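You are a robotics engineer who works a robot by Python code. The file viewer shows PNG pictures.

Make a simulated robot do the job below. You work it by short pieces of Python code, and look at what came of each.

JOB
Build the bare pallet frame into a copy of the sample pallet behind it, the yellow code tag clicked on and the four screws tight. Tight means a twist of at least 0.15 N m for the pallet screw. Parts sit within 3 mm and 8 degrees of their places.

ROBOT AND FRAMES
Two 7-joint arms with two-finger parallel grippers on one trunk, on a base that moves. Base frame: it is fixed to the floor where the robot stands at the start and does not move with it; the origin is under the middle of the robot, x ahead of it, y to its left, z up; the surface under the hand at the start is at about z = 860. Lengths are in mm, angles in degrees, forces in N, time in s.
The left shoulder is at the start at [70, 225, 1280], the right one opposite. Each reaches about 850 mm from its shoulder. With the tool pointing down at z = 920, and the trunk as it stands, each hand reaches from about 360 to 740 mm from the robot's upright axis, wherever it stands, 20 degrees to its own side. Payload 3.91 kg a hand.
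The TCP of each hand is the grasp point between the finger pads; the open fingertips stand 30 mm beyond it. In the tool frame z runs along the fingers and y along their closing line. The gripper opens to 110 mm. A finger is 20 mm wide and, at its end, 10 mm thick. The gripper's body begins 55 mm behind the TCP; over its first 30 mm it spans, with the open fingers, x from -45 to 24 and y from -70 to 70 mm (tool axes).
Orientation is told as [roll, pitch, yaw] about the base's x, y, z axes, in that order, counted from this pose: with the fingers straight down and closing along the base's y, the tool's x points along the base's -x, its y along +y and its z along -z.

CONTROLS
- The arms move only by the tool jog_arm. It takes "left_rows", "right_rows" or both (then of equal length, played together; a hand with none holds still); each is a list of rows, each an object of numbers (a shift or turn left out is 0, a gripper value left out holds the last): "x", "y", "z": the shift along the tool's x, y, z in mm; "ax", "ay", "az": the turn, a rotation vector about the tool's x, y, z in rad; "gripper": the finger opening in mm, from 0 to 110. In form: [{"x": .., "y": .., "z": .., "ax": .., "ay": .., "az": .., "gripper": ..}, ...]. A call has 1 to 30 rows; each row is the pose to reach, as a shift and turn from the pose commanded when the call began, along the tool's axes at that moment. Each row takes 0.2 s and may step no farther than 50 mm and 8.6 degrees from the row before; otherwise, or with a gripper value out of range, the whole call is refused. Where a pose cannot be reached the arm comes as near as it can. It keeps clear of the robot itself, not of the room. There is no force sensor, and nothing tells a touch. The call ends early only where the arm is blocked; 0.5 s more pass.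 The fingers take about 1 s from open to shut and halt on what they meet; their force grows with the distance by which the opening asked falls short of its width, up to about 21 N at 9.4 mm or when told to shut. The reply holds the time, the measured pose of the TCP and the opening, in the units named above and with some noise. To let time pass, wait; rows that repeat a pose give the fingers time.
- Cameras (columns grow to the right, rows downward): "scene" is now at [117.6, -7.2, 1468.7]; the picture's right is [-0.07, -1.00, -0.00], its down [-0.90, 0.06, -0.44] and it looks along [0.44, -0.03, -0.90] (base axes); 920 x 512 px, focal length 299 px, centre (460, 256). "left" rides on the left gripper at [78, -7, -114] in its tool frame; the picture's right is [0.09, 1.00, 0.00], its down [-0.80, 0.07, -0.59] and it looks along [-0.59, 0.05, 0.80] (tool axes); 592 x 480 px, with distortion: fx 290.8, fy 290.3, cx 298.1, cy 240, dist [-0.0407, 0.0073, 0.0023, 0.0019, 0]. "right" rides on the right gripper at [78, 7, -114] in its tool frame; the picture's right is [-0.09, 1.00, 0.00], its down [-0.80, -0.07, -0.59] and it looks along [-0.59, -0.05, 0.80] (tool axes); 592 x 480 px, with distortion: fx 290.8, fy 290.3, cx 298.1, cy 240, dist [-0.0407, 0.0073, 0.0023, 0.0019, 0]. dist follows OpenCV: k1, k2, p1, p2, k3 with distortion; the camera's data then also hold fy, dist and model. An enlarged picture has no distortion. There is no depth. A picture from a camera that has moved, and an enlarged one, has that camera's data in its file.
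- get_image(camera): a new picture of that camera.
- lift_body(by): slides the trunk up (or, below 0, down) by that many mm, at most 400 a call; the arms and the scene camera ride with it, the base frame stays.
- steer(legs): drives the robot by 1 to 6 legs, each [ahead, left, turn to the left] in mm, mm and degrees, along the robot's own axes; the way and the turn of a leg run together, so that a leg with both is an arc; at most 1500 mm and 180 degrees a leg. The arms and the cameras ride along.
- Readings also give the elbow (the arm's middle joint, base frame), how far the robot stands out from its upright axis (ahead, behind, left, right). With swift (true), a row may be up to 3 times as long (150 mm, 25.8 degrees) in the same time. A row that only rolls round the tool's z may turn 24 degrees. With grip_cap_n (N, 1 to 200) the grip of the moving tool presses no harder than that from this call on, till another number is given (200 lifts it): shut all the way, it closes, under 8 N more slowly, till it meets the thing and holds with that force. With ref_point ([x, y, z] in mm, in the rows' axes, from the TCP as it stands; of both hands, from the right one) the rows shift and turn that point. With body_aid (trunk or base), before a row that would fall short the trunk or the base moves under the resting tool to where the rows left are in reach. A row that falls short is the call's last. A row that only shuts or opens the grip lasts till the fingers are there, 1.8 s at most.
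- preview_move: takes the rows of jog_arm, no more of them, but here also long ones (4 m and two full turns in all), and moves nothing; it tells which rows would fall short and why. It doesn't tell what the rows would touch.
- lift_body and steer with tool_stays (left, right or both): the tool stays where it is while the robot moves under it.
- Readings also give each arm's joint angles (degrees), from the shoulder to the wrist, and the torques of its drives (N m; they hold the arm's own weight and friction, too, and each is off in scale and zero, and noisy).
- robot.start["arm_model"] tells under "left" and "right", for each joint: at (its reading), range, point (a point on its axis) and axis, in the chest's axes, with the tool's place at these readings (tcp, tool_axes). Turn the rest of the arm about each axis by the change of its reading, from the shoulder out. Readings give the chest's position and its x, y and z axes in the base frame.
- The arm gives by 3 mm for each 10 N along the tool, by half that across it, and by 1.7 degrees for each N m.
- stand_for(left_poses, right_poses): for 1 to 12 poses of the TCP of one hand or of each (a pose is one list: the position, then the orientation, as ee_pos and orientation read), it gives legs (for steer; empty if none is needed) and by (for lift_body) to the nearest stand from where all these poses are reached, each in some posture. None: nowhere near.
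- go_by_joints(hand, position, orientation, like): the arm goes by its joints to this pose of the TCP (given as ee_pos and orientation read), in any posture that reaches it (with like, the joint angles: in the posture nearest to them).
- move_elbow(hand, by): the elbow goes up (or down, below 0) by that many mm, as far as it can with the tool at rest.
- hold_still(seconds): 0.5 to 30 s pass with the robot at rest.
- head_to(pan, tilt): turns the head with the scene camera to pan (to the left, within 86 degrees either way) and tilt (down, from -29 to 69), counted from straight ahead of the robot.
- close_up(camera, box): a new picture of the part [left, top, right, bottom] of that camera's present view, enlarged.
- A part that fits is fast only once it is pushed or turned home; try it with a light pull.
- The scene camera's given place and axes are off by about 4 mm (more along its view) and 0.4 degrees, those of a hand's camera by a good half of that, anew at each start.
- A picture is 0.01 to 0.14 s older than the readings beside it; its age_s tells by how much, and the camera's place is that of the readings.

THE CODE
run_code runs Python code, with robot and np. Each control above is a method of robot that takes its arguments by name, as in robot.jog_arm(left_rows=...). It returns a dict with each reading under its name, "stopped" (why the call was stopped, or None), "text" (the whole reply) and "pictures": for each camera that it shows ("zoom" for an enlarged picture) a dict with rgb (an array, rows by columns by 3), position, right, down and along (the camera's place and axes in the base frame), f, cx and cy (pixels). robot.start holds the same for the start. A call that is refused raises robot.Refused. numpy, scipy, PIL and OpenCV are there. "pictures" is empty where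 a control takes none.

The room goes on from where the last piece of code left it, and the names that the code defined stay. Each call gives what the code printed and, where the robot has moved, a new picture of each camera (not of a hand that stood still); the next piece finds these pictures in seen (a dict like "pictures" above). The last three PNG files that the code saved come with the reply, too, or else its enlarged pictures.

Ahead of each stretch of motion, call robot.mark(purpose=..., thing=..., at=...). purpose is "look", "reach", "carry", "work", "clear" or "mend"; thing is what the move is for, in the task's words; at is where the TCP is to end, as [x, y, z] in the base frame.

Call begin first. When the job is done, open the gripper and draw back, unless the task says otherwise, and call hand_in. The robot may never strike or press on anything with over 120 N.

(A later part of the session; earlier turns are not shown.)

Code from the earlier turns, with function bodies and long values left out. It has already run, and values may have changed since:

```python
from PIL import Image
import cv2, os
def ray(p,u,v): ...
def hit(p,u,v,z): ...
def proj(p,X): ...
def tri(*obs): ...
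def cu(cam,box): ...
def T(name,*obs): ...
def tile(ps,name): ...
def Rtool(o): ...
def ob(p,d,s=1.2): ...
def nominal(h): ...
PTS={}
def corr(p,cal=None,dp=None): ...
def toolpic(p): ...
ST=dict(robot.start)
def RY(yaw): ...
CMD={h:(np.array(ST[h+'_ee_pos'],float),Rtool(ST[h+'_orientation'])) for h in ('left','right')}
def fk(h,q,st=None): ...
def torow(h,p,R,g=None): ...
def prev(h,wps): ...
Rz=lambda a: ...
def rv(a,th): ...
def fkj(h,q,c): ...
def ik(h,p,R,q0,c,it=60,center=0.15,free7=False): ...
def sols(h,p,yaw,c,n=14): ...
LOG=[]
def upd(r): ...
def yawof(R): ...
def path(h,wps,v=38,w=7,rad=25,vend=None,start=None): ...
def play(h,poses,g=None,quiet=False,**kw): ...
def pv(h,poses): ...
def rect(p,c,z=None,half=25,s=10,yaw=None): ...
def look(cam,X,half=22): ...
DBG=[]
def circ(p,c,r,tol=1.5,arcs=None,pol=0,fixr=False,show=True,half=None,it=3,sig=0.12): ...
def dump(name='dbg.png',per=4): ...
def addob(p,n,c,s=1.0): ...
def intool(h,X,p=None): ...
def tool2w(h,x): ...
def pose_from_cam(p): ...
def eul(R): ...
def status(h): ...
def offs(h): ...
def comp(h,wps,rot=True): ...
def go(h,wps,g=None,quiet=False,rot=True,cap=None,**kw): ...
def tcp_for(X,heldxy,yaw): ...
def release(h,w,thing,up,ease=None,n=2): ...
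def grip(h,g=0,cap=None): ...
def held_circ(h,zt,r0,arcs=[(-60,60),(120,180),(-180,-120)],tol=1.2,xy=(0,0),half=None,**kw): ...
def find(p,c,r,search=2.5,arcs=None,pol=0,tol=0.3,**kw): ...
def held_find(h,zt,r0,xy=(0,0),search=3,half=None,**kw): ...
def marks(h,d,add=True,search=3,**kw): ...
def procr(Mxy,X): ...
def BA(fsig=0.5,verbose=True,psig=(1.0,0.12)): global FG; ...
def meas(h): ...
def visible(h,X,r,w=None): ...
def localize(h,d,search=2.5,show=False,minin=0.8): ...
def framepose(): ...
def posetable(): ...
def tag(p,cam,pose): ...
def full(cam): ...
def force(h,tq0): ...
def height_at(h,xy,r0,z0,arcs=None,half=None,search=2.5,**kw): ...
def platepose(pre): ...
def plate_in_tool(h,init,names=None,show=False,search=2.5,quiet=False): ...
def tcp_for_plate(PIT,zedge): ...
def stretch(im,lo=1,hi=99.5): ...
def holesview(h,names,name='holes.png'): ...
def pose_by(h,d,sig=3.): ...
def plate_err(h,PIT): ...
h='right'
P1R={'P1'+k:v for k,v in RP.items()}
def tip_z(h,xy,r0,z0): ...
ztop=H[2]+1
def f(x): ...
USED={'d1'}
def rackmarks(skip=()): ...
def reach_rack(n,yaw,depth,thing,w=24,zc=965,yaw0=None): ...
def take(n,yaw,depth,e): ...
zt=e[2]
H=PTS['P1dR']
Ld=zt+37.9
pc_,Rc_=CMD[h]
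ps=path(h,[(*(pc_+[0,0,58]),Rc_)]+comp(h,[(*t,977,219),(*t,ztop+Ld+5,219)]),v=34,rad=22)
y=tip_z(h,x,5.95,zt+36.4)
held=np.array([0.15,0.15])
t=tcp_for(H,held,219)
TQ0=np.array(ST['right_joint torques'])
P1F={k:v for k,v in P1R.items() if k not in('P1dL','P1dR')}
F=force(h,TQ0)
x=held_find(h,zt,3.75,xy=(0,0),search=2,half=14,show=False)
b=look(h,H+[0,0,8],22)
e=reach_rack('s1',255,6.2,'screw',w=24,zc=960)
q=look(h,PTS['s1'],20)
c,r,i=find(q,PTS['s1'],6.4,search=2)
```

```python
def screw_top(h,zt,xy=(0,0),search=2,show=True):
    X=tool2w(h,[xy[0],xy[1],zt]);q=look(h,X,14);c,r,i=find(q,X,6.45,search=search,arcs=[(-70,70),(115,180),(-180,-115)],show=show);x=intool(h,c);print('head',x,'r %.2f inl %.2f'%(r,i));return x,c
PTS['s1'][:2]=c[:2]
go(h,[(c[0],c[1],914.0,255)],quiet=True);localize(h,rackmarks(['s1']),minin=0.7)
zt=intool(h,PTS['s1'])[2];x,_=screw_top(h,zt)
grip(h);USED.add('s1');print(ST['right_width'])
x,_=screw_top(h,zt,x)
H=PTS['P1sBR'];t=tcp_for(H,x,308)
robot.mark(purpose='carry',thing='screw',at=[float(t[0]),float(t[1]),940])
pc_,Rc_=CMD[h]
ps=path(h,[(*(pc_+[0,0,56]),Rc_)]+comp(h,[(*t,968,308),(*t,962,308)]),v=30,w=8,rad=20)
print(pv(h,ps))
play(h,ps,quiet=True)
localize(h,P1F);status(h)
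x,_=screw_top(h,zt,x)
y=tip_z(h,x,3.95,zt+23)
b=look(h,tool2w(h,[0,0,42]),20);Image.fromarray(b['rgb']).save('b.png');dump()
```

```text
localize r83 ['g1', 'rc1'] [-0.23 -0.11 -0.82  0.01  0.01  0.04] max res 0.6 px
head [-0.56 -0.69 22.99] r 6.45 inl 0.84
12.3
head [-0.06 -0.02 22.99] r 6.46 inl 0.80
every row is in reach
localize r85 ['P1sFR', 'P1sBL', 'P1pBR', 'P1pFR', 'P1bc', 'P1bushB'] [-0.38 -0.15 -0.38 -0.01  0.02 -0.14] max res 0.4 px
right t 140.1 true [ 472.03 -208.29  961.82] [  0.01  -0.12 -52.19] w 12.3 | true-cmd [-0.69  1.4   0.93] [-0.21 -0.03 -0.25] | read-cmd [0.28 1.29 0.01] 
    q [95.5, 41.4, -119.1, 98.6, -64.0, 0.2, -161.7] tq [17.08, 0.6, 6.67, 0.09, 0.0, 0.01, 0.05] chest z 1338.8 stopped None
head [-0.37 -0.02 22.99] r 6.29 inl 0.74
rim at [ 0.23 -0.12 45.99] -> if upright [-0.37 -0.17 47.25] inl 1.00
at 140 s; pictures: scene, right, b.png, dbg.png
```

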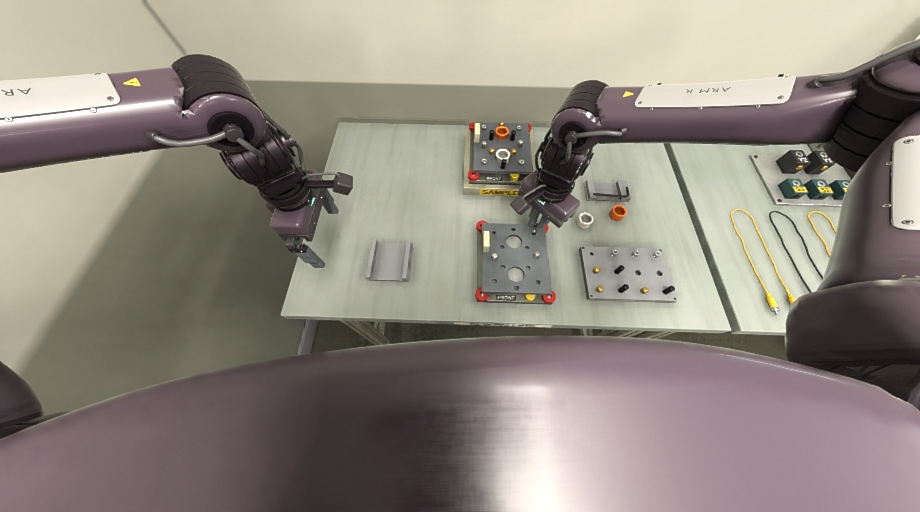

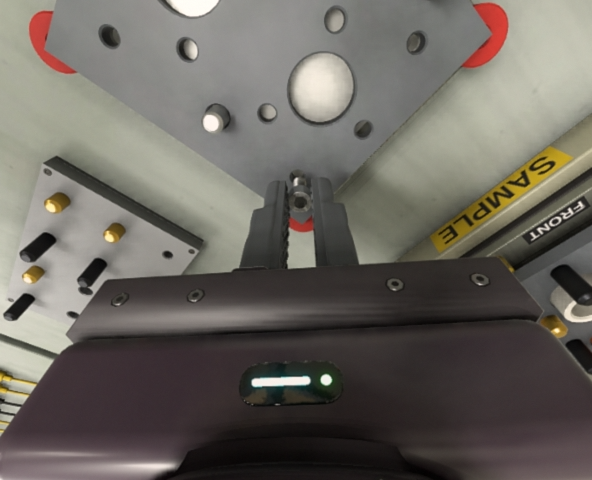

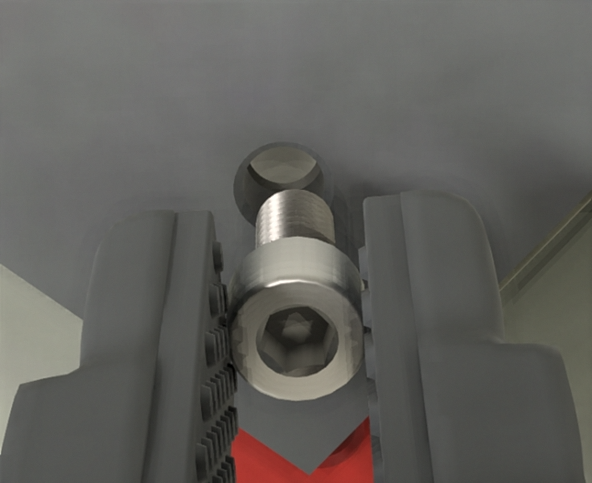

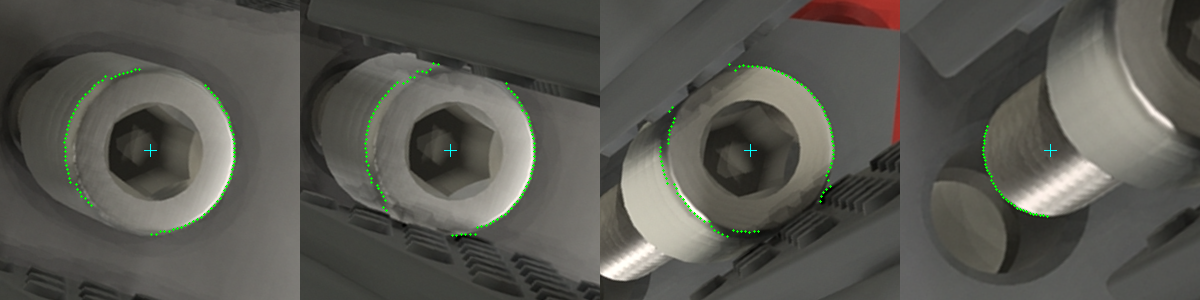

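```python
held=np.array([-0.1,-0.08]);t=tcp_for(H,held,308);TQ0=np.array(ST['right_joint torques'])
go(h,[(*t,951.5,308)],v=6,quiet=True)
localize(h,P1F);print('err',tool2w(h,[*held,47.5])-H)
go(h,[(*t,948,308),(*t,937,308)],v=3.5,rad=1,quiet=True)
localize(h,P1F);status(h);print(force(h,TQ0));print('err',tool2w(h,[*held,zt])-H)
x,_=screw_top(h,zt,held,show=False)
b=look(h,tool2w(h,[0,0,30]),20);Image.fromarray(b['rgb']).save('b.png')
```

```text
localize r86 ['P1sFR', 'P1sBL', 'P1pBR', 'P1pFR', 'P1bc'] [ 0.46 -0.91 -0.41 -0.04 -0.   -0.17] max res 0.5 px
err [-0.19 -1.35  3.18]
localize r87 ['P1sFR', 'P1sBL', 'P1pBR', 'P1pFR', 'P1bc'] [-0.66  0.4  -0.17 -0.    0.07 -0.11] max res 0.5 px
right t 142.6 true [ 472.41 -211.63  937.86] [  0.25   0.24 -51.76] w 12.0 | true-cmd [-0.89 -0.5   1.49] [-0.01 -0.2  -0.26] | read-cmd [ 0.3  -0.58  1.23] 
    q [92.6, 40.8, -120.1, 96.0, -61.1, -0.8, -164.0] tq [15.24, -0.33, 5.97, -0.41, 0.21, -0.02, -0.06] chest z 1338.8 stopped None
[-2.05 -1.56  6.56]
err [ 0.1  -0.53 14.34]
head [ 0.56  0.07 22.99] r 6.34 inl 0.68
at 143 s; pictures: scene, right, b.png
```

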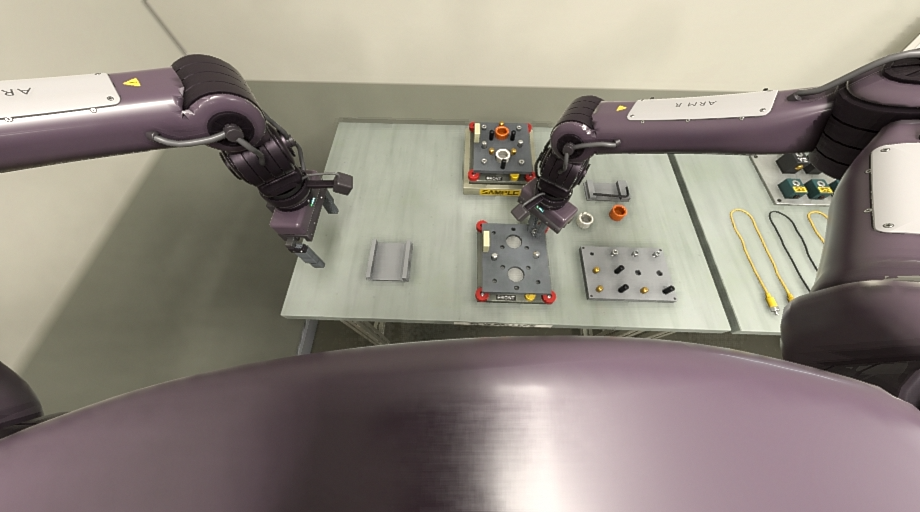

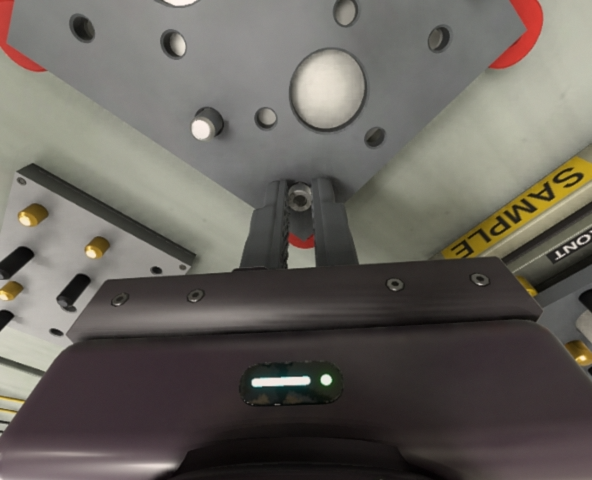

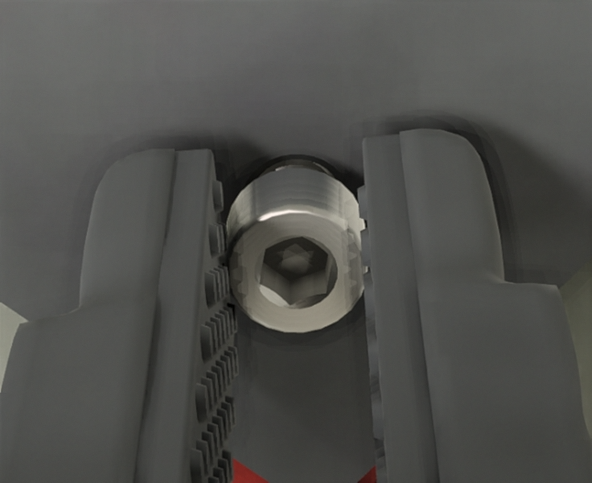

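```python
def roll_rows(h,deg,step=22,dz=0):
    pc_,Rc_=CMD[h];n=max(1,int(np.ceil(abs(deg)/step)))
    if n>=4:
        n+=1;w=np.r_[0.5,np.ones(n-2),0.5]
    else:w=np.ones(n)
    u=np.cumsum(w)/w.sum()
    return [(pc_+Rc_[:,2]*(-dz*a),Rc_@Rz(deg*a)) for a in u]   # +deg = clockwise seen from above
def headview(h,zt,xy=(0,0)):
    """the head's top, upright in the tool's axes"""
    t_,R_=meas(h);X=tool2w(h,[xy[0],xy[1],zt]);q=corr(look(h,X,12));a=(np.arange(300)-149.5)/18
    G=X+(-a[:,None,None])*R_[:,0]+a[None,:,None]*R_[:,1];uv=proj(q,G.reshape(-1,3)).reshape(300,300,2).astype(np.float32)
    im=stretch(cv2.remap(q['rgb'],uv[...,0],uv[...,1],cv2.INTER_CUBIC));DBG.append(im);return im
headview(h,zt)
robot.mark(purpose='work',thing='screw',at=[float(H[0]),float(H[1]),932.5])
play(h,roll_rows(h,322),quiet=True)
localize(h,P1F);status(h);print(force(h,TQ0));print('err',tool2w(h,[*held,zt])-H)
x,_=screw_top(h,zt,held,show=False);headview(h,zt);dump()
```

```text
localize r88 ['P1sBL', 'P1pBR', 'P1pBL', 'P1bushB'] [ 0.31  0.63 -0.98  0.01 -0.   -0.06] max res 0.6 px
right t 146.2 true [ 472.6  -211.33  936.8 ] [  0.03  -0.08 -13.69] w 11.9 | true-cmd [-0.7  -0.21  0.43] [-0.34 -0.23 -0.18] | read-cmd [-0.5  -1.48  0.53] 
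    q [74.7, 44.5, -94.4, 93.1, -75.2, -11.7, 151.0] tq [16.35, 0.31, 8.07, 1.9, 0.55, 0.29, -0.06] chest z 1337.9 stopped None
[ 2.39 -2.18 -2.43]
err [ 0.39 -0.35 13.29]
head [ 0.62 -0.01 22.99] r 6.36 inl 0.80
at 146 s; pictures: scene, right, dbg.png
```

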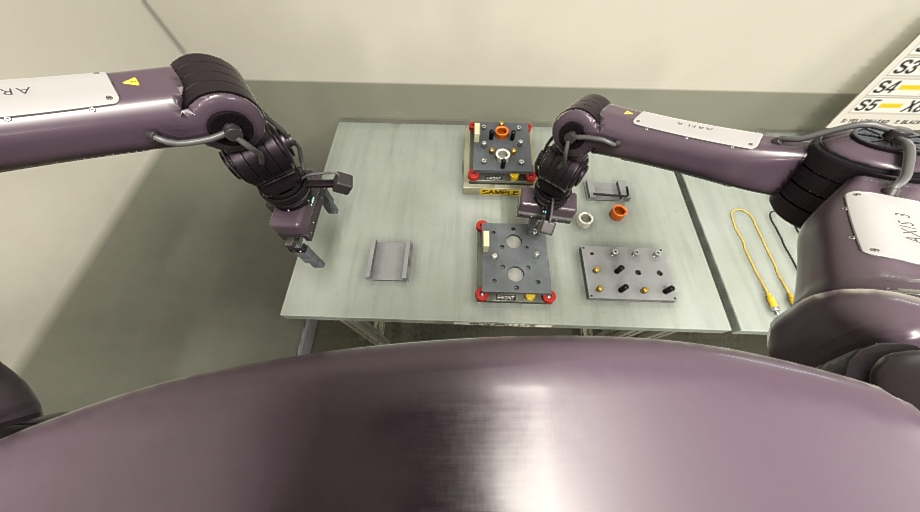

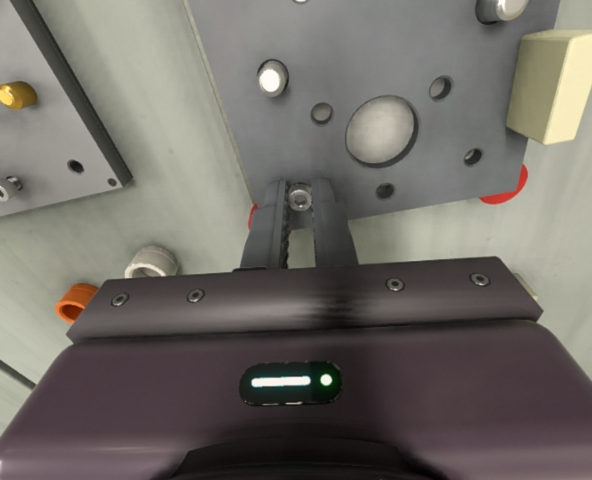

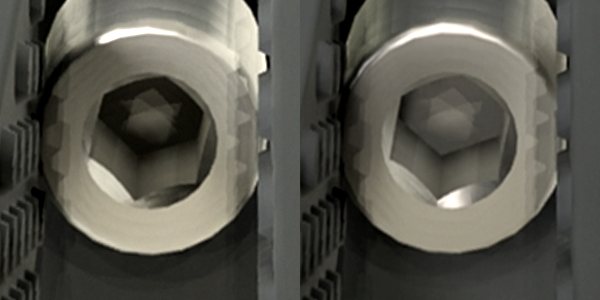

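```python
def regrip(h,back,dz,w=21,shift=(0,0)):
    pc_,Rc_=CMD[h];rows=[(pc_,Rc_)]+roll_rows(h,-back)
    p1,R1=rows[-1];p1=p1+[shift[0],shift[1],dz]
    rows+=[(p1,R1),(p1,R1)]
    return play(h,rows,g={0:w,len(rows)-1:0},quiet=True)
def screwstate(h,H,marks_,view=True):
    localize(h,marks_);t_,R_=meas(h);F=force(h,TQ0)
    X=np.r_[H[:2],t_[2]-23];q=look(h,X,14);c,r,i=find(q,X,6.45,search=2.5,arcs=[(-70,70)],fixr=True,show=False);o=corr(q)['position']
    d=c-o;k=((X[:2]-o[:2])@d[:2])/(d[:2]@d[:2]);Y=o+k*d
    print('  t %.1f yaw %.0f J7 %.0f tq7 %.2f w %.1f | tcp-axis'%(ST['time_s'],yawof(R_),ST[h+'_joint angles'][6],ST[h+'_joint torques'][6],ST[h+'_width']),(t_-H)[:2],'tips over plate %.2f head top over plate %.2f'%(t_[2]-30-H[2]-1,Y[2]-H[2]-1),'true-cmd',offs(h)[0],'F',F)
    if view:headview(h,t_[2]-Y[2])
    return t_[2]-30-H[2]-1,Y[2]-H[2]-1
for k in range(3):
    regrip(h,322,-1.1);screwstate(h,H,P1F)
    play(h,roll_rows(h,322),quiet=True);tp,hd=screwstate(h,H,P1F)
dump(per=3)
```

```text
localize r89 ['P1sFR', 'P1sBL', 'P1pBR', 'P1pFR'] [-0.    0.32 -0.88  0.    0.01 -0.07] max res 0.4 px
  t 151.2 yaw -51 J7 -159 tq7 0.02 w 12.2 | tcp-axis [ 0.19 -0.43] tips over plate 4.84 head top over plate 11.77 true-cmd [-0.78 -0.39  1.09] F [-4.43 -1.39  4.74]
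localize r90 ['P1pBR', 'P1pBL', 'P1bushB'] [-0.34 -0.03 -0.99 -0.01  0.02 -0.03] max res 0.5 px
  t 155.2 yaw -13 J7 150 tq7 -0.05 w 12.2 | tcp-axis [ 0.58 -0.28] tips over plate 3.74 head top over plate 10.58 true-cmd [-0.4  -0.24 -0.  ] F [ 2.64 -0.2  -6.82]
localize r91 ['P1sFR', 'P1sBL', 'P1pBR', 'P1pFR'] [ 0.06  0.25 -1.81  0.    0.01 -0.24] max res 0.6 px
  t 160.9 yaw -52 J7 -160 tq7 -0.07 w 11.7 | tcp-axis [ 0.09 -0.19] tips over plate 4.38 head top over plate 10.70 true-cmd [-0.88 -0.14  1.74] F [-5.29 -1.86  6.16]
localize r92 ['P1sBL', 'P1pBR', 'P1pBL', 'P1bushB'] [-0.32 -0.47 -0.62 -0.03  0.02  0.05] max res 0.6 px
  t 164.5 yaw -14 J7 150 tq7 0.03 w 11.7 | tcp-axis [ 0.27 -0.18] tips over plate 3.10 head top over plate 9.25 true-cmd [-0.71 -0.14  0.46] F [ 2.19 -2.13 -2.91]
localize r93 ['P1sFR', 'P1sBL', 'P1pBR', 'P1pFR'] [-0.38 -0.02 -0.99 -0.01  0.04 -0.12] max res 0.4 px
  t 169.2 yaw -52 J7 -160 tq7 0.04 w 12.0 | tcp-axis [ 0.13 -0.25] tips over plate 2.55 head top over plate 9.71 true-cmd [-0.84 -0.21  1.01] F [-3.99 -1.33  3.23]
localize r94 ['P1sBL', 'P1pBR', 'P1pBL', 'P1bushB'] [-0.06  0.06 -0.47  0.    0.01 -0.07] max res 0.5 px
  t 172.8 yaw -14 J7 150 tq7 0.03 w 11.8 | tcp-axis [ 0.14 -0.23] tips over plate 1.42 head top over plate 8.28 true-cmd [-0.83 -0.19 -0.13] F [ 2.1  -1.8  -6.52]
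at 173 s; pictures: scene, right, dbg.png
```

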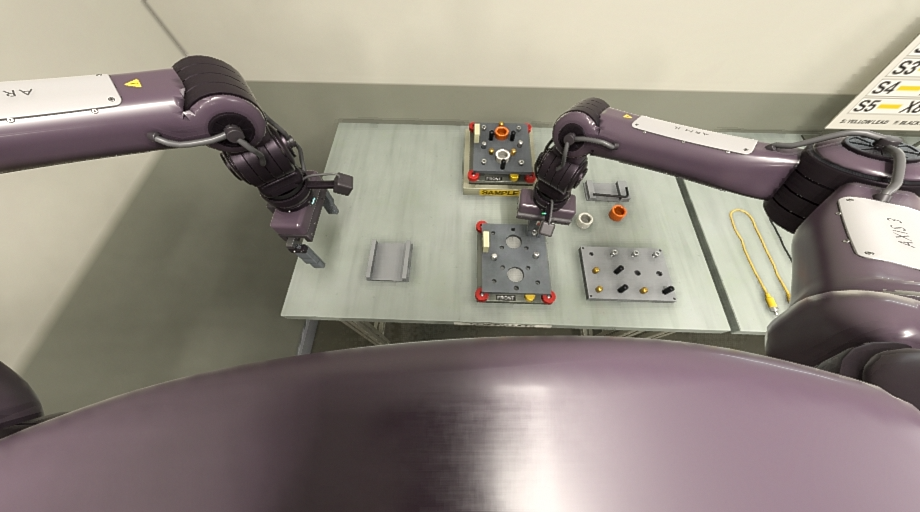

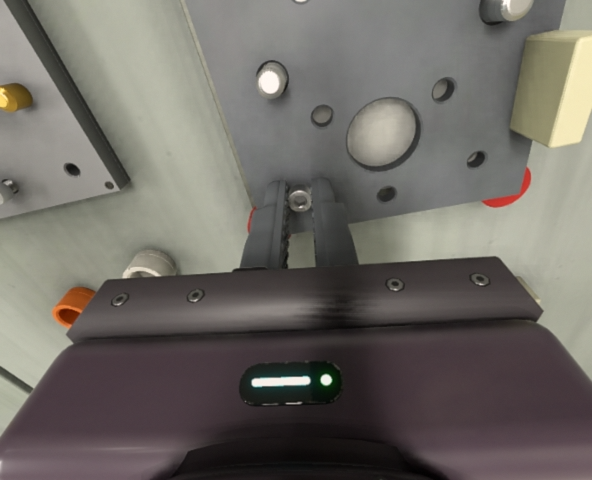

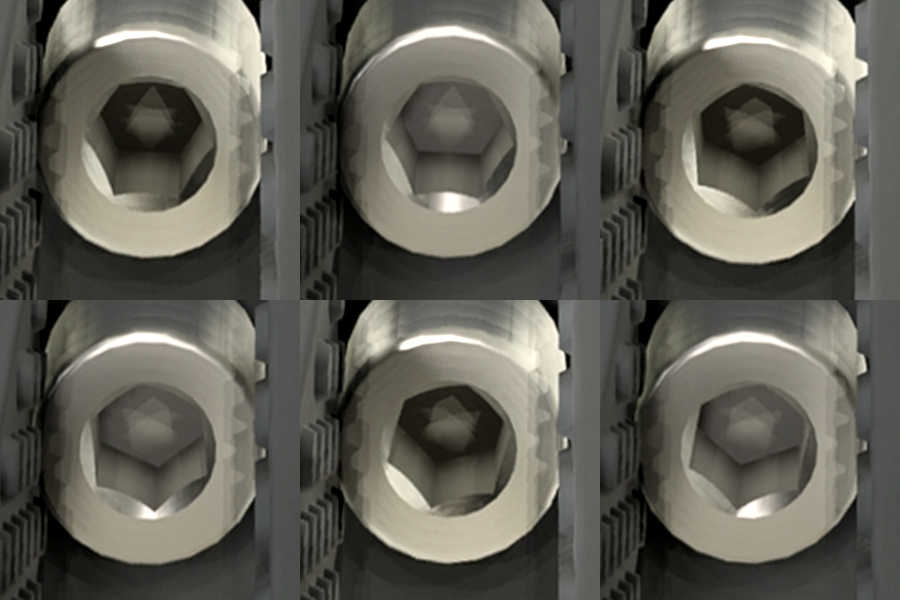

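```python
regrip(h,322,-0.3);screwstate(h,H,P1F)
for k in range(5):
    play(h,roll_rows(h,44,step=15),quiet=True);screwstate(h,H,P1F)
    if abs(ST['right_joint torques'][6])>0.12 and k>0 and abs(LOG[-2]['right_joint torques'][6])>0.1:break
dump(per=3)
```

```text
localize r95 ['P1sFR', 'P1sBL', 'P1pBR', 'P1pFR'] [-0.21 -0.14 -0.98 -0.01  0.02 -0.16] max res 0.5 px
  t 177.8 yaw -52 J7 -160 tq7 0.02 w 12.3 | tcp-axis [-0.07  0.18] tips over plate 2.06 head top over plate 8.40 true-cmd [-1.05  0.23  0.82] F [-4.7  -1.71  3.77]
localize r96 ['P1sFR', 'P1pBR', 'P1pFR', 'P1pBL', 'P1pFL', 'P1bc', 'P1fc', 'P1bushB', 'P1bushF'] [-0.62 -0.65 -0.49  0.    0.01 -0.  ] max res 0.3 px
  t 178.8 yaw -96 J7 -120 tq7 0.02 w 12.3 | tcp-axis [0.24 0.09] tips over plate 2.06 head top over plate 8.27 true-cmd [-0.74  0.13  0.82] F [-1.87 -0.35  1.58]
localize r97 ['P1sBL', 'P1sFL', 'P1pFR', 'P1pBL', 'P1pFL', 'P1bc', 'P1bushB'] [ 0.7   0.05 -0.52 -0.01 -0.03 -0.18] max res 0.4 px
  t 179.7 yaw -140 J7 -77 tq7 -0.06 w 12.3 | tcp-axis [ 0.54 -0.01] tips over plate 1.88 head top over plate 7.77 true-cmd [-0.43  0.03  0.64] F [ 1.59 -1.57  0.44]
localize r98 ['P1sBL', 'P1pBL', 'P1bc'] [ 0.68 -0.72 -0.24 -0.03 -0.02 -0.08] max res 1.1 px
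  t 180.8 yaw 176 J7 -36 tq7 0.05 w 12.3 | tcp-axis [ 0.64 -0.31] tips over plate 2.02 head top over plate 7.22 true-cmd [-0.34 -0.27  0.78] F [ 4.87 -1.48 -3.94]
no landmark
  t 181.8 yaw 132 J7 7 tq7 0.05 w 12.2 | tcp-axis [0.19 2.11] tips over plate 2.31 head top over plate 8.99 true-cmd [-0.79  2.15  1.07] F [ 2.41  0.03 -2.65]
localize r100 ['P1sFR', 'P1pFR'] [-0.34 -0.92 -0.81 -0.05 -0.    0.02] max res 0.5 px
  t 182.8 yaw 89 J7 49 tq7 0.10 w 12.3 | tcp-axis [0.21 1.3 ] tips over plate 1.90 head top over plate 7.96 true-cmd [-0.76  1.34  0.66] F [ 1.72  0.02 -1.66]
at 183 s; pictures: scene, right, dbg.png
```

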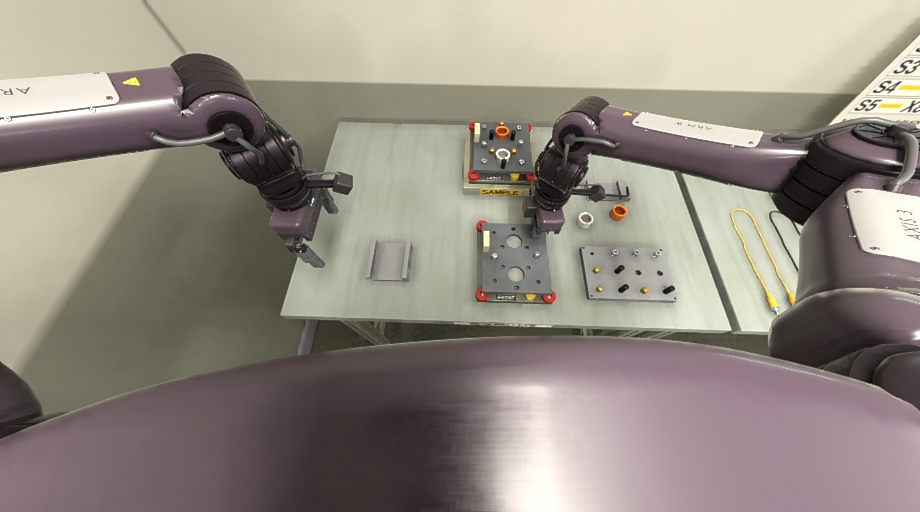

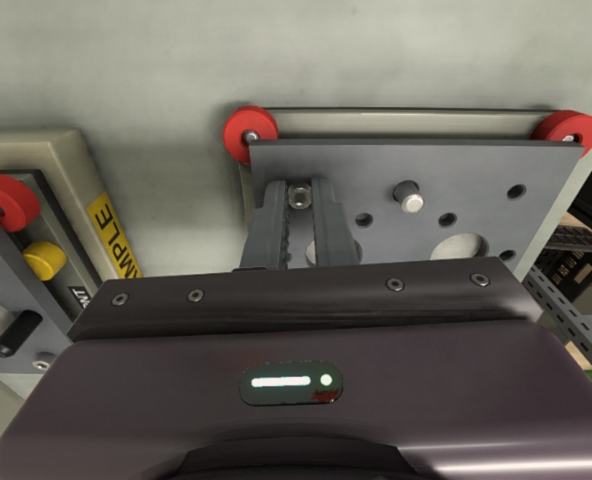

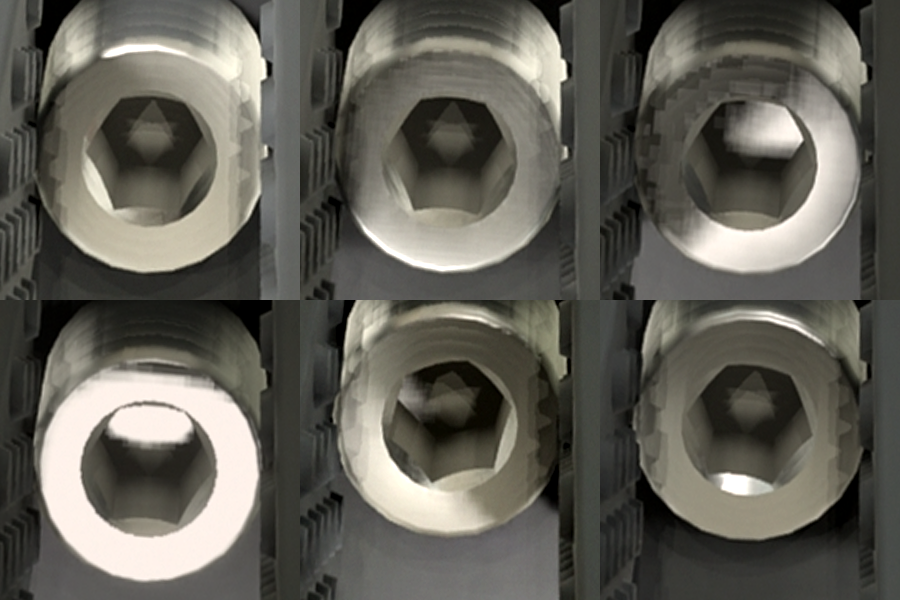

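```python
P1F={k:v for k,v in P1F.items() if k!='P1sBR'}
def fetch_screw(n,hole,yaw_in,yaw_pick=245,zc=960):
    global H,held,zt,TQ0
    e=reach_rack(n,yaw_pick,6.6,'screw',w=24,zc=zc)
    x,c=screw_top(h,e[2],e[:2],show=False);PTS[n][:2]=c[:2]
    if abs(x[0])>0.8 or abs(x[1])>0.8 or abs(x[2]-23.4)>0.9:
        go(h,[(c[0],c[1],PTS[n][2]+23.4,yaw_pick)],quiet=True);localize(h,rackmarks([n]),minin=0.7)
    zt=intool(h,PTS[n])[2]
    grip(h);USED.add(n);print('width',ST['right_width']);x,_=screw_top(h,zt,show=False)
    H=PTS[hole];t=tcp_for(H,x,yaw_in)
    robot.mark(purpose='carry',thing='screw',at=[float(t[0]),float(t[1]),938])
    pc_,Rc_=CMD[h]
    ps=path(h,[(*(pc_+[0,0,58]),Rc_)]+comp(h,[(*t,972,yaw_in),(*t,H[2]+1+zt+24.5+4.5,yaw_in)]),v=32,w=8,rad=16)
    play(h,ps,quiet=True);localize(h,P1F);status(h);TQ0=np.array(ST['right_joint torques'])
    x,_=screw_top(h,zt,x[:2]);y=tip_z(h,x,3.95,zt+23.6)
    X=tool2w(h,[x[0],x[1],zt+23.8]);c,r,i=find(look(h,X,16),X,3.95,arcs=[(125,180),(-180,-125)],search=2.5,fixr=True,show=False);tp=intool(h,c)
    held=(tp[:2]+x[:2])/2;print('tip',tp,'err',tool2w(h,[*tp[:2],zt+24.5])-H)
    b=look(h,tool2w(h,[0,0,42]),20);Image.fromarray(b['rgb']).save('b.png');dump();return tp
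release(h,24,'screw',35,ease=0)
tp=fetch_screw('s2','P1sFR',319,yaw_pick=215)
```

```text
localize r102 ['g2', 'rc1'] [-0.87  0.51 -0.13  0.04 -0.02  0.26] max res 1.6 px
right t 189.0 true [ 414.78 -398.9   913.19] [   0.18   -0.06 -144.61] w 24.1 | true-cmd [-2.45 -0.97  0.52] [-0.06 -0.08  0.22] | read-cmd [-1.32 -1.48 -0.26] 
    q [84.1, 70.5, -114.4, 96.3, -60.2, -5.3, -100.3] tq [11.76, 0.95, 6.56, 0.26, -0.08, 0.15, 0.04] chest z 1342.4 stopped None
s2 in tool [ 1.39  0.36 22.74]
head [ 1.7  -0.15 22.74] r 6.42 inl 0.91
localize r103 ['g1', 'g2', 'rc1'] [-0.82  0.05 -0.83  0.04 -0.01  0.25] max res 2.8 px
width 12.2
head [ 0.12 -0.06 23.11] r 6.41 inl 0.74
localize r105 ['P1sBL', 'P1sFL', 'P1pBR', 'P1pBL', 'P1pFL', 'P1fc', 'P1bushF'] [ 0.81  1.05 -0.9   0.01  0.06 -0.09] max res 1.0 px
right t 195.1 true [ 349.06 -195.64  951.77] [  0.14  -0.33 -41.14] w 12.2 | true-cmd [-0.9   2.04 -0.38] [-0.16 -0.18 -0.31] | read-cmd [-1.05  0.79  0.35] 
    q [89.5, 51.5, -116.8, 122.3, -66.6, -14.9, -161.2] tq [13.04, 0.85, 5.63, 2.18, 0.03, 0.02, 0.04] chest z 1340.5 stopped None
head [-0.13  0.09 23.12] r 6.38 inl 0.64
rim at [ 0.01 -0.04 46.71] -> if upright [-0.13 -0.05 47.01] inl 0.92
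tip [-0.08 -0.03 46.91] err [0.32 1.86 3.64]
at 195 s; pictures: scene, right, b.png, dbg.png
```

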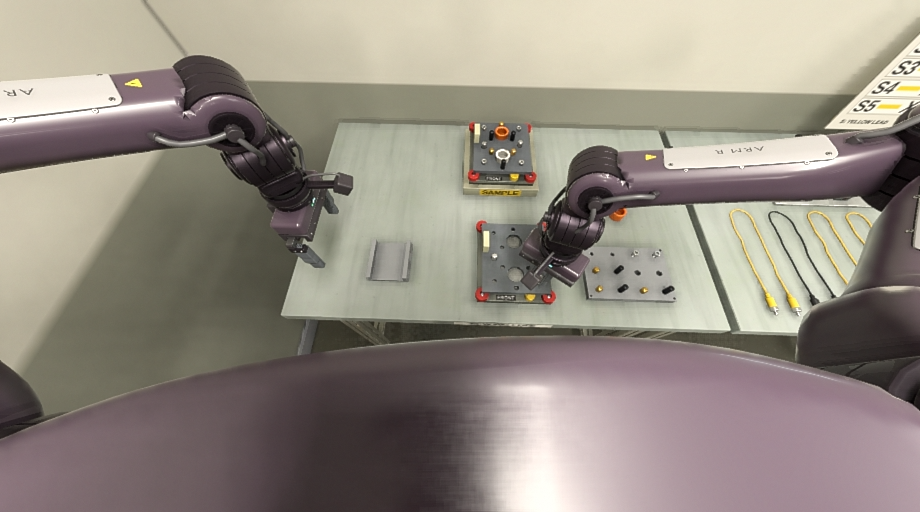

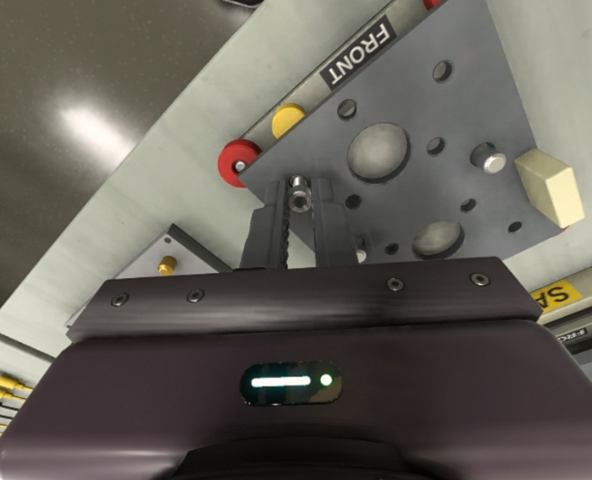

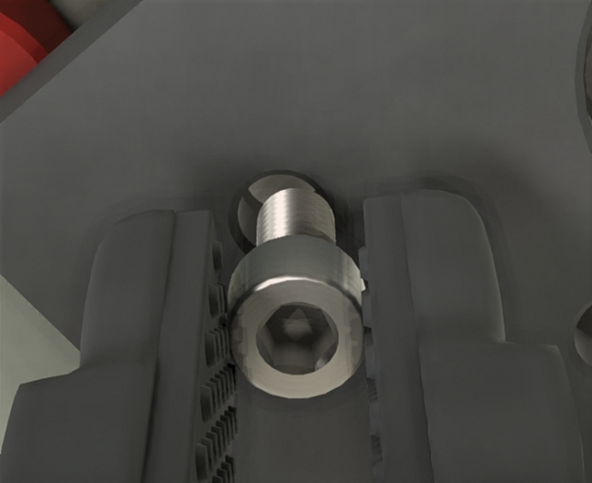

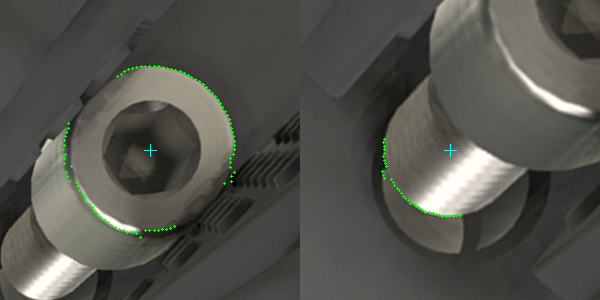

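```python
def go_blend(h,wps,typ=(-0.8,-0.2),k=0.5,**kw):
    d,dR=offs(h);d=d.copy();d[:2]=(1-k)*d[:2]+k*np.array(typ)
    return play(h,path(h,[(*(np.array(a[:3],float)-d),dR.T@RY(a[3])) for a in wps],**kw),quiet=True)
def start_screw(yaw,stroke):
    t=tcp_for(H,held,yaw);zc=H[2]+14.3+zt
    go_blend(h,[(*t,zc+11.5,yaw),(*t,zc-1.2,yaw)],v=3.5,rad=1)
    tp,hd=screwstate(h,H,P1F)
    if tp>zt-30+14.8:print('NOT DOWN');return
    robot.mark(purpose='work',thing='screw',at=[float(H[0]),float(H[1]),932.5])
    play(h,roll_rows(h,stroke),quiet=True);return screwstate(h,H,P1F)
P1F={k:v for k,v in P1F.items() if k!='P1sFR'}
start_screw(319,330);dump()
```

```text
localize r106 ['P1sBL', 'P1sFL', 'P1pBL', 'P1pFL', 'P1fc', 'P1bushF'] [ 0.07  0.22 -0.36  0.    0.05 -0.19] max res 0.9 px
  t 196.8 yaw -41 J7 -162 tq7 0.03 w 12.2 | tcp-axis [-0.17  0.43] tips over plate 6.47 head top over plate 12.31 true-cmd [-0.92  1.31  0.87] F [-2.69 -1.74  6.91]
localize r107 ['P1fc'] [-0.58  0.42 -0.16  0.01  0.02  0.01] max res 0.1 px
  t 200.3 yaw -11 J7 162 tq7 0.00 w 12.1 | tcp-axis [-0.39  0.13] tips over plate 5.55 head top over plate 11.26 true-cmd [-1.14  1.01 -0.04] F [ 2.06  2.98 -3.36]
at 200 s; pictures: scene, right, dbg.png
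```

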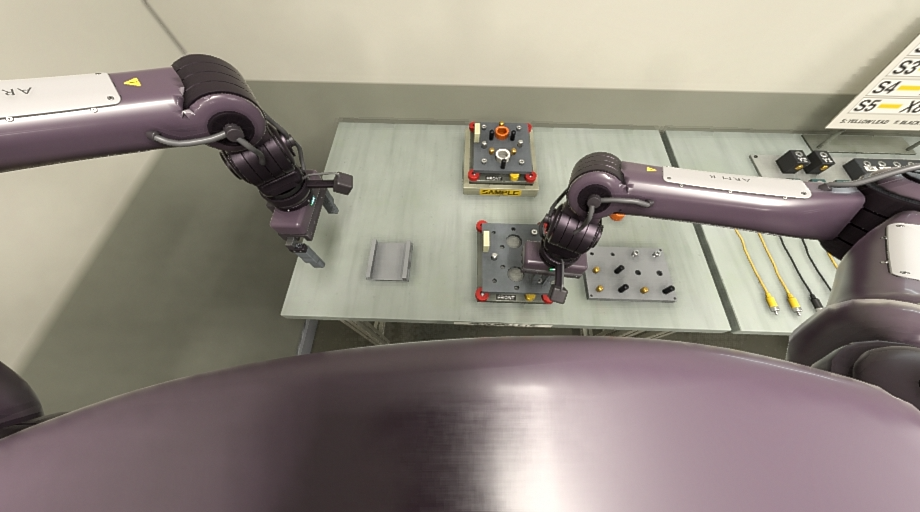

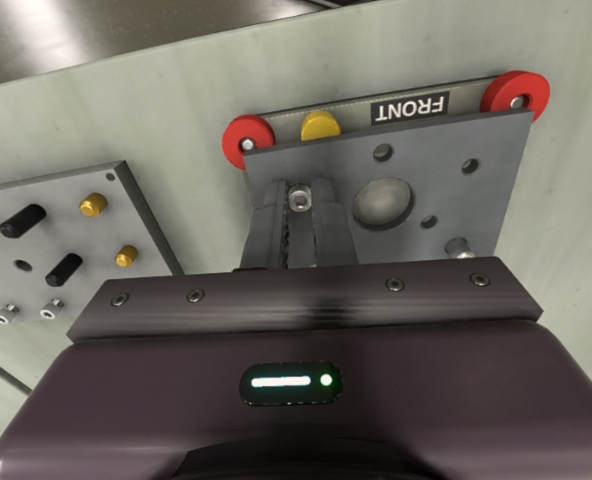

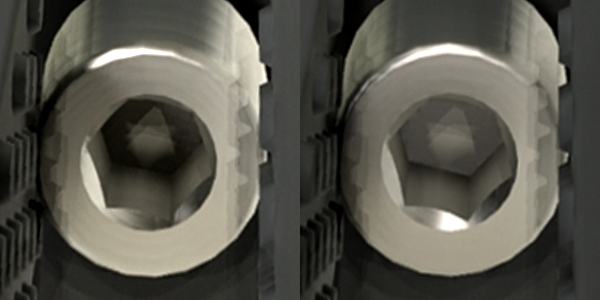

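```python
for k in range(3):
    regrip(h,330,-1.1);screwstate(h,H,P1F)
    play(h,roll_rows(h,330),quiet=True);tp,hd=screwstate(h,H,P1F)
dump(per=3)
```

```text
localize r108 ['P1sBL', 'P1sFL', 'P1pBL', 'P1pFL', 'P1fc', 'P1bushF'] [ 0.07  0.13 -0.83 -0.    0.01 -0.15] max res 0.7 px
  t 205.2 yaw -41 J7 -162 tq7 0.03 w 12.1 | tcp-axis [-0.43  0.45] tips over plate 5.21 head top over plate 11.62 true-cmd [-1.18  1.33  0.71] F [-1.38 -1.7   3.7 ]
localize r109 ['P1fc'] [-0.08  0.41  0.04  0.02  0.    0.01] max res 0.1 px
  t 209.4 yaw -11 J7 162 tq7 0.02 w 11.9 | tcp-axis [-0.24  0.14] tips over plate 4.26 head top over plate 10.49 true-cmd [-0.99  1.02 -0.23] F [  3.38   3.35 -13.48]
localize r110 ['P1sBL', 'P1sFL', 'P1pBL', 'P1pFL', 'P1fc', 'P1bushF'] [ 0.11  0.55 -1.03  0.01  0.1  -0.09] max res 0.8 px
  t 215.2 yaw -41 J7 -162 tq7 -0.02 w 12.0 | tcp-axis [ 0.14 -0.15] tips over plate 4.97 head top over plate 10.02 true-cmd [-0.61  0.72  1.57] F [ 0.82 -0.64  9.82]
localize r111 ['P1pFL', 'P1fc'] [ 0.3  -0.07  0.03 -0.   -0.01  0.02] max res 0.3 px
  t 218.8 yaw -11 J7 163 tq7 0.03 w 11.9 | tcp-axis [ 0.12 -0.12] tips over plate 4.07 head top over plate 8.95 true-cmd [-0.64  0.76  0.67] F [2.28 4.97 0.24]
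localize r112 ['P1sBL', 'P1sFL', 'P1pBL', 'P1pFL', 'P1fc', 'P1bushF'] [-0.55 -0.11  0.21 -0.01  0.03 -0.09] max res 0.5 px
  t 223.8 yaw -41 J7 -162 tq7 0.07 w 12.2 | tcp-axis [ 0.4  -0.18] tips over plate 2.70 head top over plate 9.03 true-cmd [-0.35  0.7   0.41] F [-0.08  0.33  2.55]
localize r113 ['P1fc'] [-0.14  0.35  0.01  0.01  0.01  0.01] max res 0.1 px
  t 227.4 yaw -11 J7 162 tq7 0.05 w 11.6 | tcp-axis [0.33 0.04] tips over plate 1.97 head top over plate 8.03 true-cmd [-0.42  0.91 -0.33] F [ 6.25  5.94 -7.41]
at 227 s; pictures: scene, right, dbg.png
```

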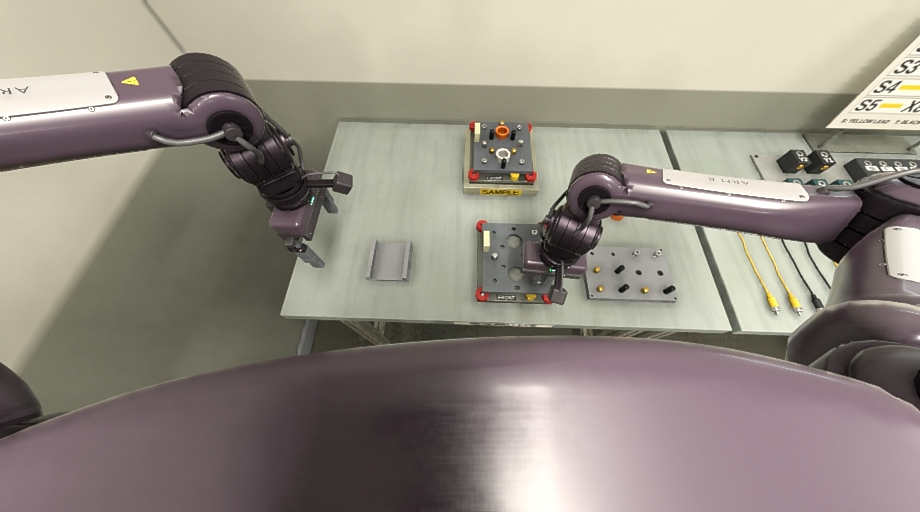

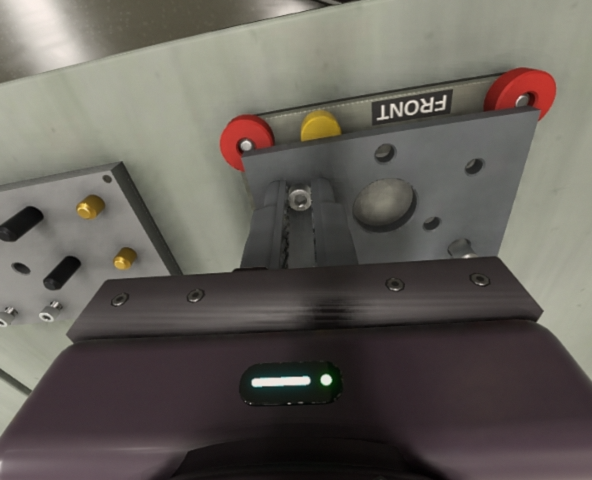

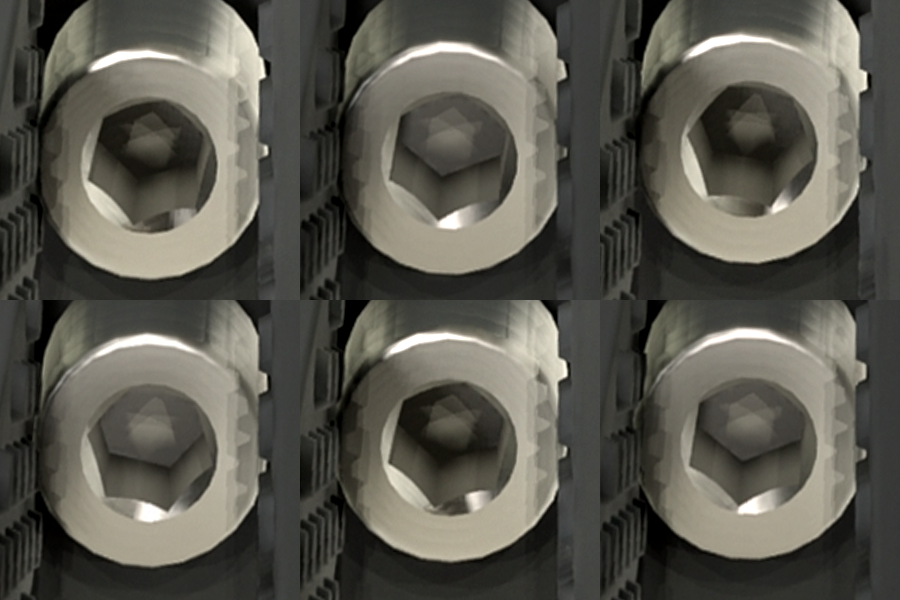

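```python
release(h,24,'screw',35,ease=0)
tp=fetch_screw('s3','P1sFL',331,yaw_pick=160)
```

```text
localize r115 ['s4', 'rc1', 'rc2'] [ 0.81 -0.31  0.21  0.03 -0.02  0.03] max res 2.5 px
right t 234.2 true [ 410.02 -449.35  913.01] [ -0.01  -0.09 160.15] w 24.1 | true-cmd [-2.28 -0.57  0.45] [0.14 0.04 0.15] | read-cmd [-2.8  -1.03 -0.56] 
    q [80.0, 75.0, -108.9, 91.3, -61.3, -3.4, -54.1] tq [11.65, 2.22, 6.51, -0.11, -0.12, 0.1, -0.05] chest z 1338.7 stopped None
s3 in tool [ 0.19 -1.36 22.55]
head [ 0.09 -1.46 22.55] r 6.38 inl 0.84
localize r116 ['rc1', 'rc2'] [-0.57 -0.9   0.17 -0.01  0.02  0.09] max res 0.4 px
width 12.3
head [-1.04 -0.04 24.45] r 6.42 inl 0.73
localize r118 ['P1pFL', 'P1fc'] [ 1.12  0.74  0.02  0.03 -0.05  0.03] max res 0.2 px
right t 243.2 true [ 359.57 -101.84  955.02] [ -0.43  -0.34 -29.43] w 12.3 | true-cmd [0.66 1.68 1.07] [-0.24  0.07 -0.27] | read-cmd [-0.71  1.32  0.55] 
    q [89.4, 31.5, -113.4, 116.2, -69.1, -11.0, -157.8] tq [15.07, 0.86, 6.49, 1.69, -0.14, 0.18, -0.05] chest z 1334.8 stopped None
head [-1.45 -0.2  24.46] r 6.33 inl 0.82
rim at [-0.86  0.68 48.04] -> if upright [-1.45  0.65 49.29] inl 0.92
tip [-0.95  0.68 48.24] err [1.36 0.05 5.55]
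at 243 s; pictures: scene, right, b.png, dbg.png
```

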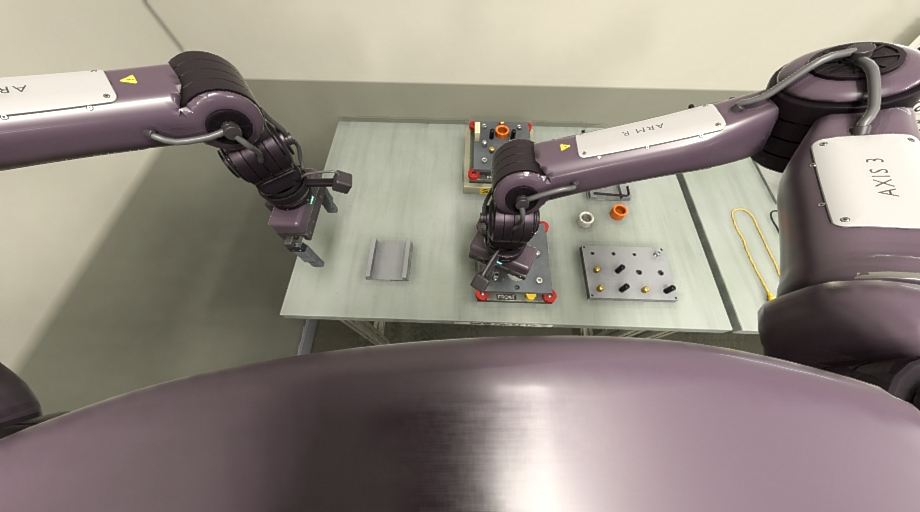

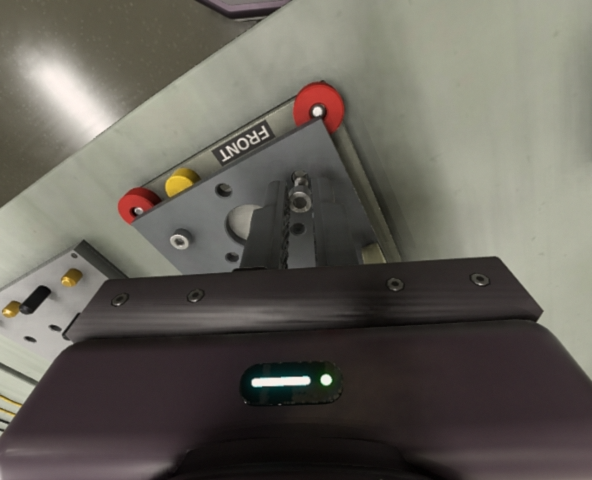

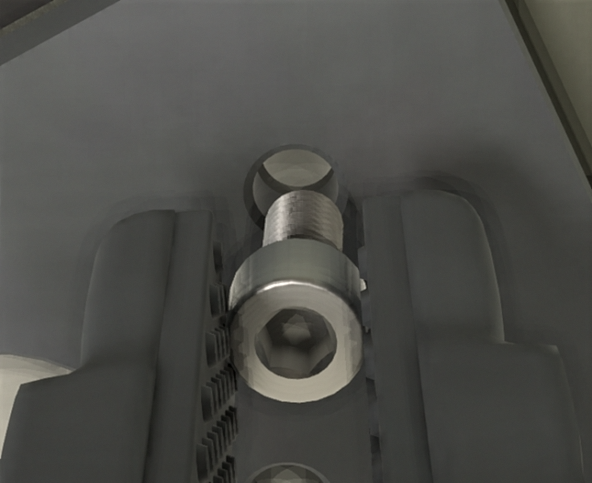

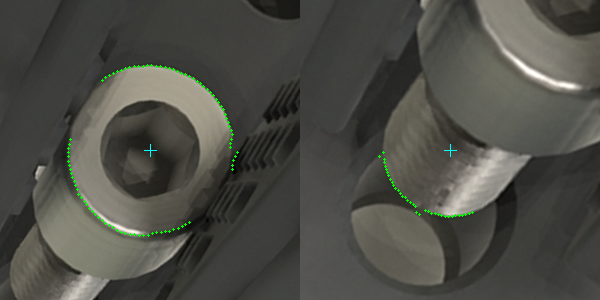

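```python
P1F={k:v for k,v in P1F.items() if k!='P1sFL'}
held=np.array([-0.8,0.35]);zt=24.0
start_screw(331,333);dump()
b=look(h,tool2w(h,[0,0,30]),20);Image.fromarray(b['rgb']).save('b.png')
```

```text
localize r119 ['P1pFL', 'P1fc'] [ 0.34  0.83 -0.18  0.04 -0.02  0.  ] max res 0.4 px
  t 244.9 yaw -29 J7 -160 tq7 0.05 w 12.3 | tcp-axis [-0.41  0.38] tips over plate 6.30 head top over plate 12.87 true-cmd [0.39 1.04 1.28] F [2.5  0.19 4.  ]
localize r120 ['P1pFR', 'P1fc'] [ 0.54  0.07  0.2  -0.   -0.02  0.01] max res 0.1 px
  t 248.7 yaw -2 J7 170 tq7 -0.06 w 12.3 | tcp-axis [-0.3   0.13] tips over plate 5.22 head top over plate 11.98 true-cmd [0.5  0.79 0.19] F [ 1.24 -2.65  0.38]
at 249 s; pictures: scene, right, dbg.png, b.png
```

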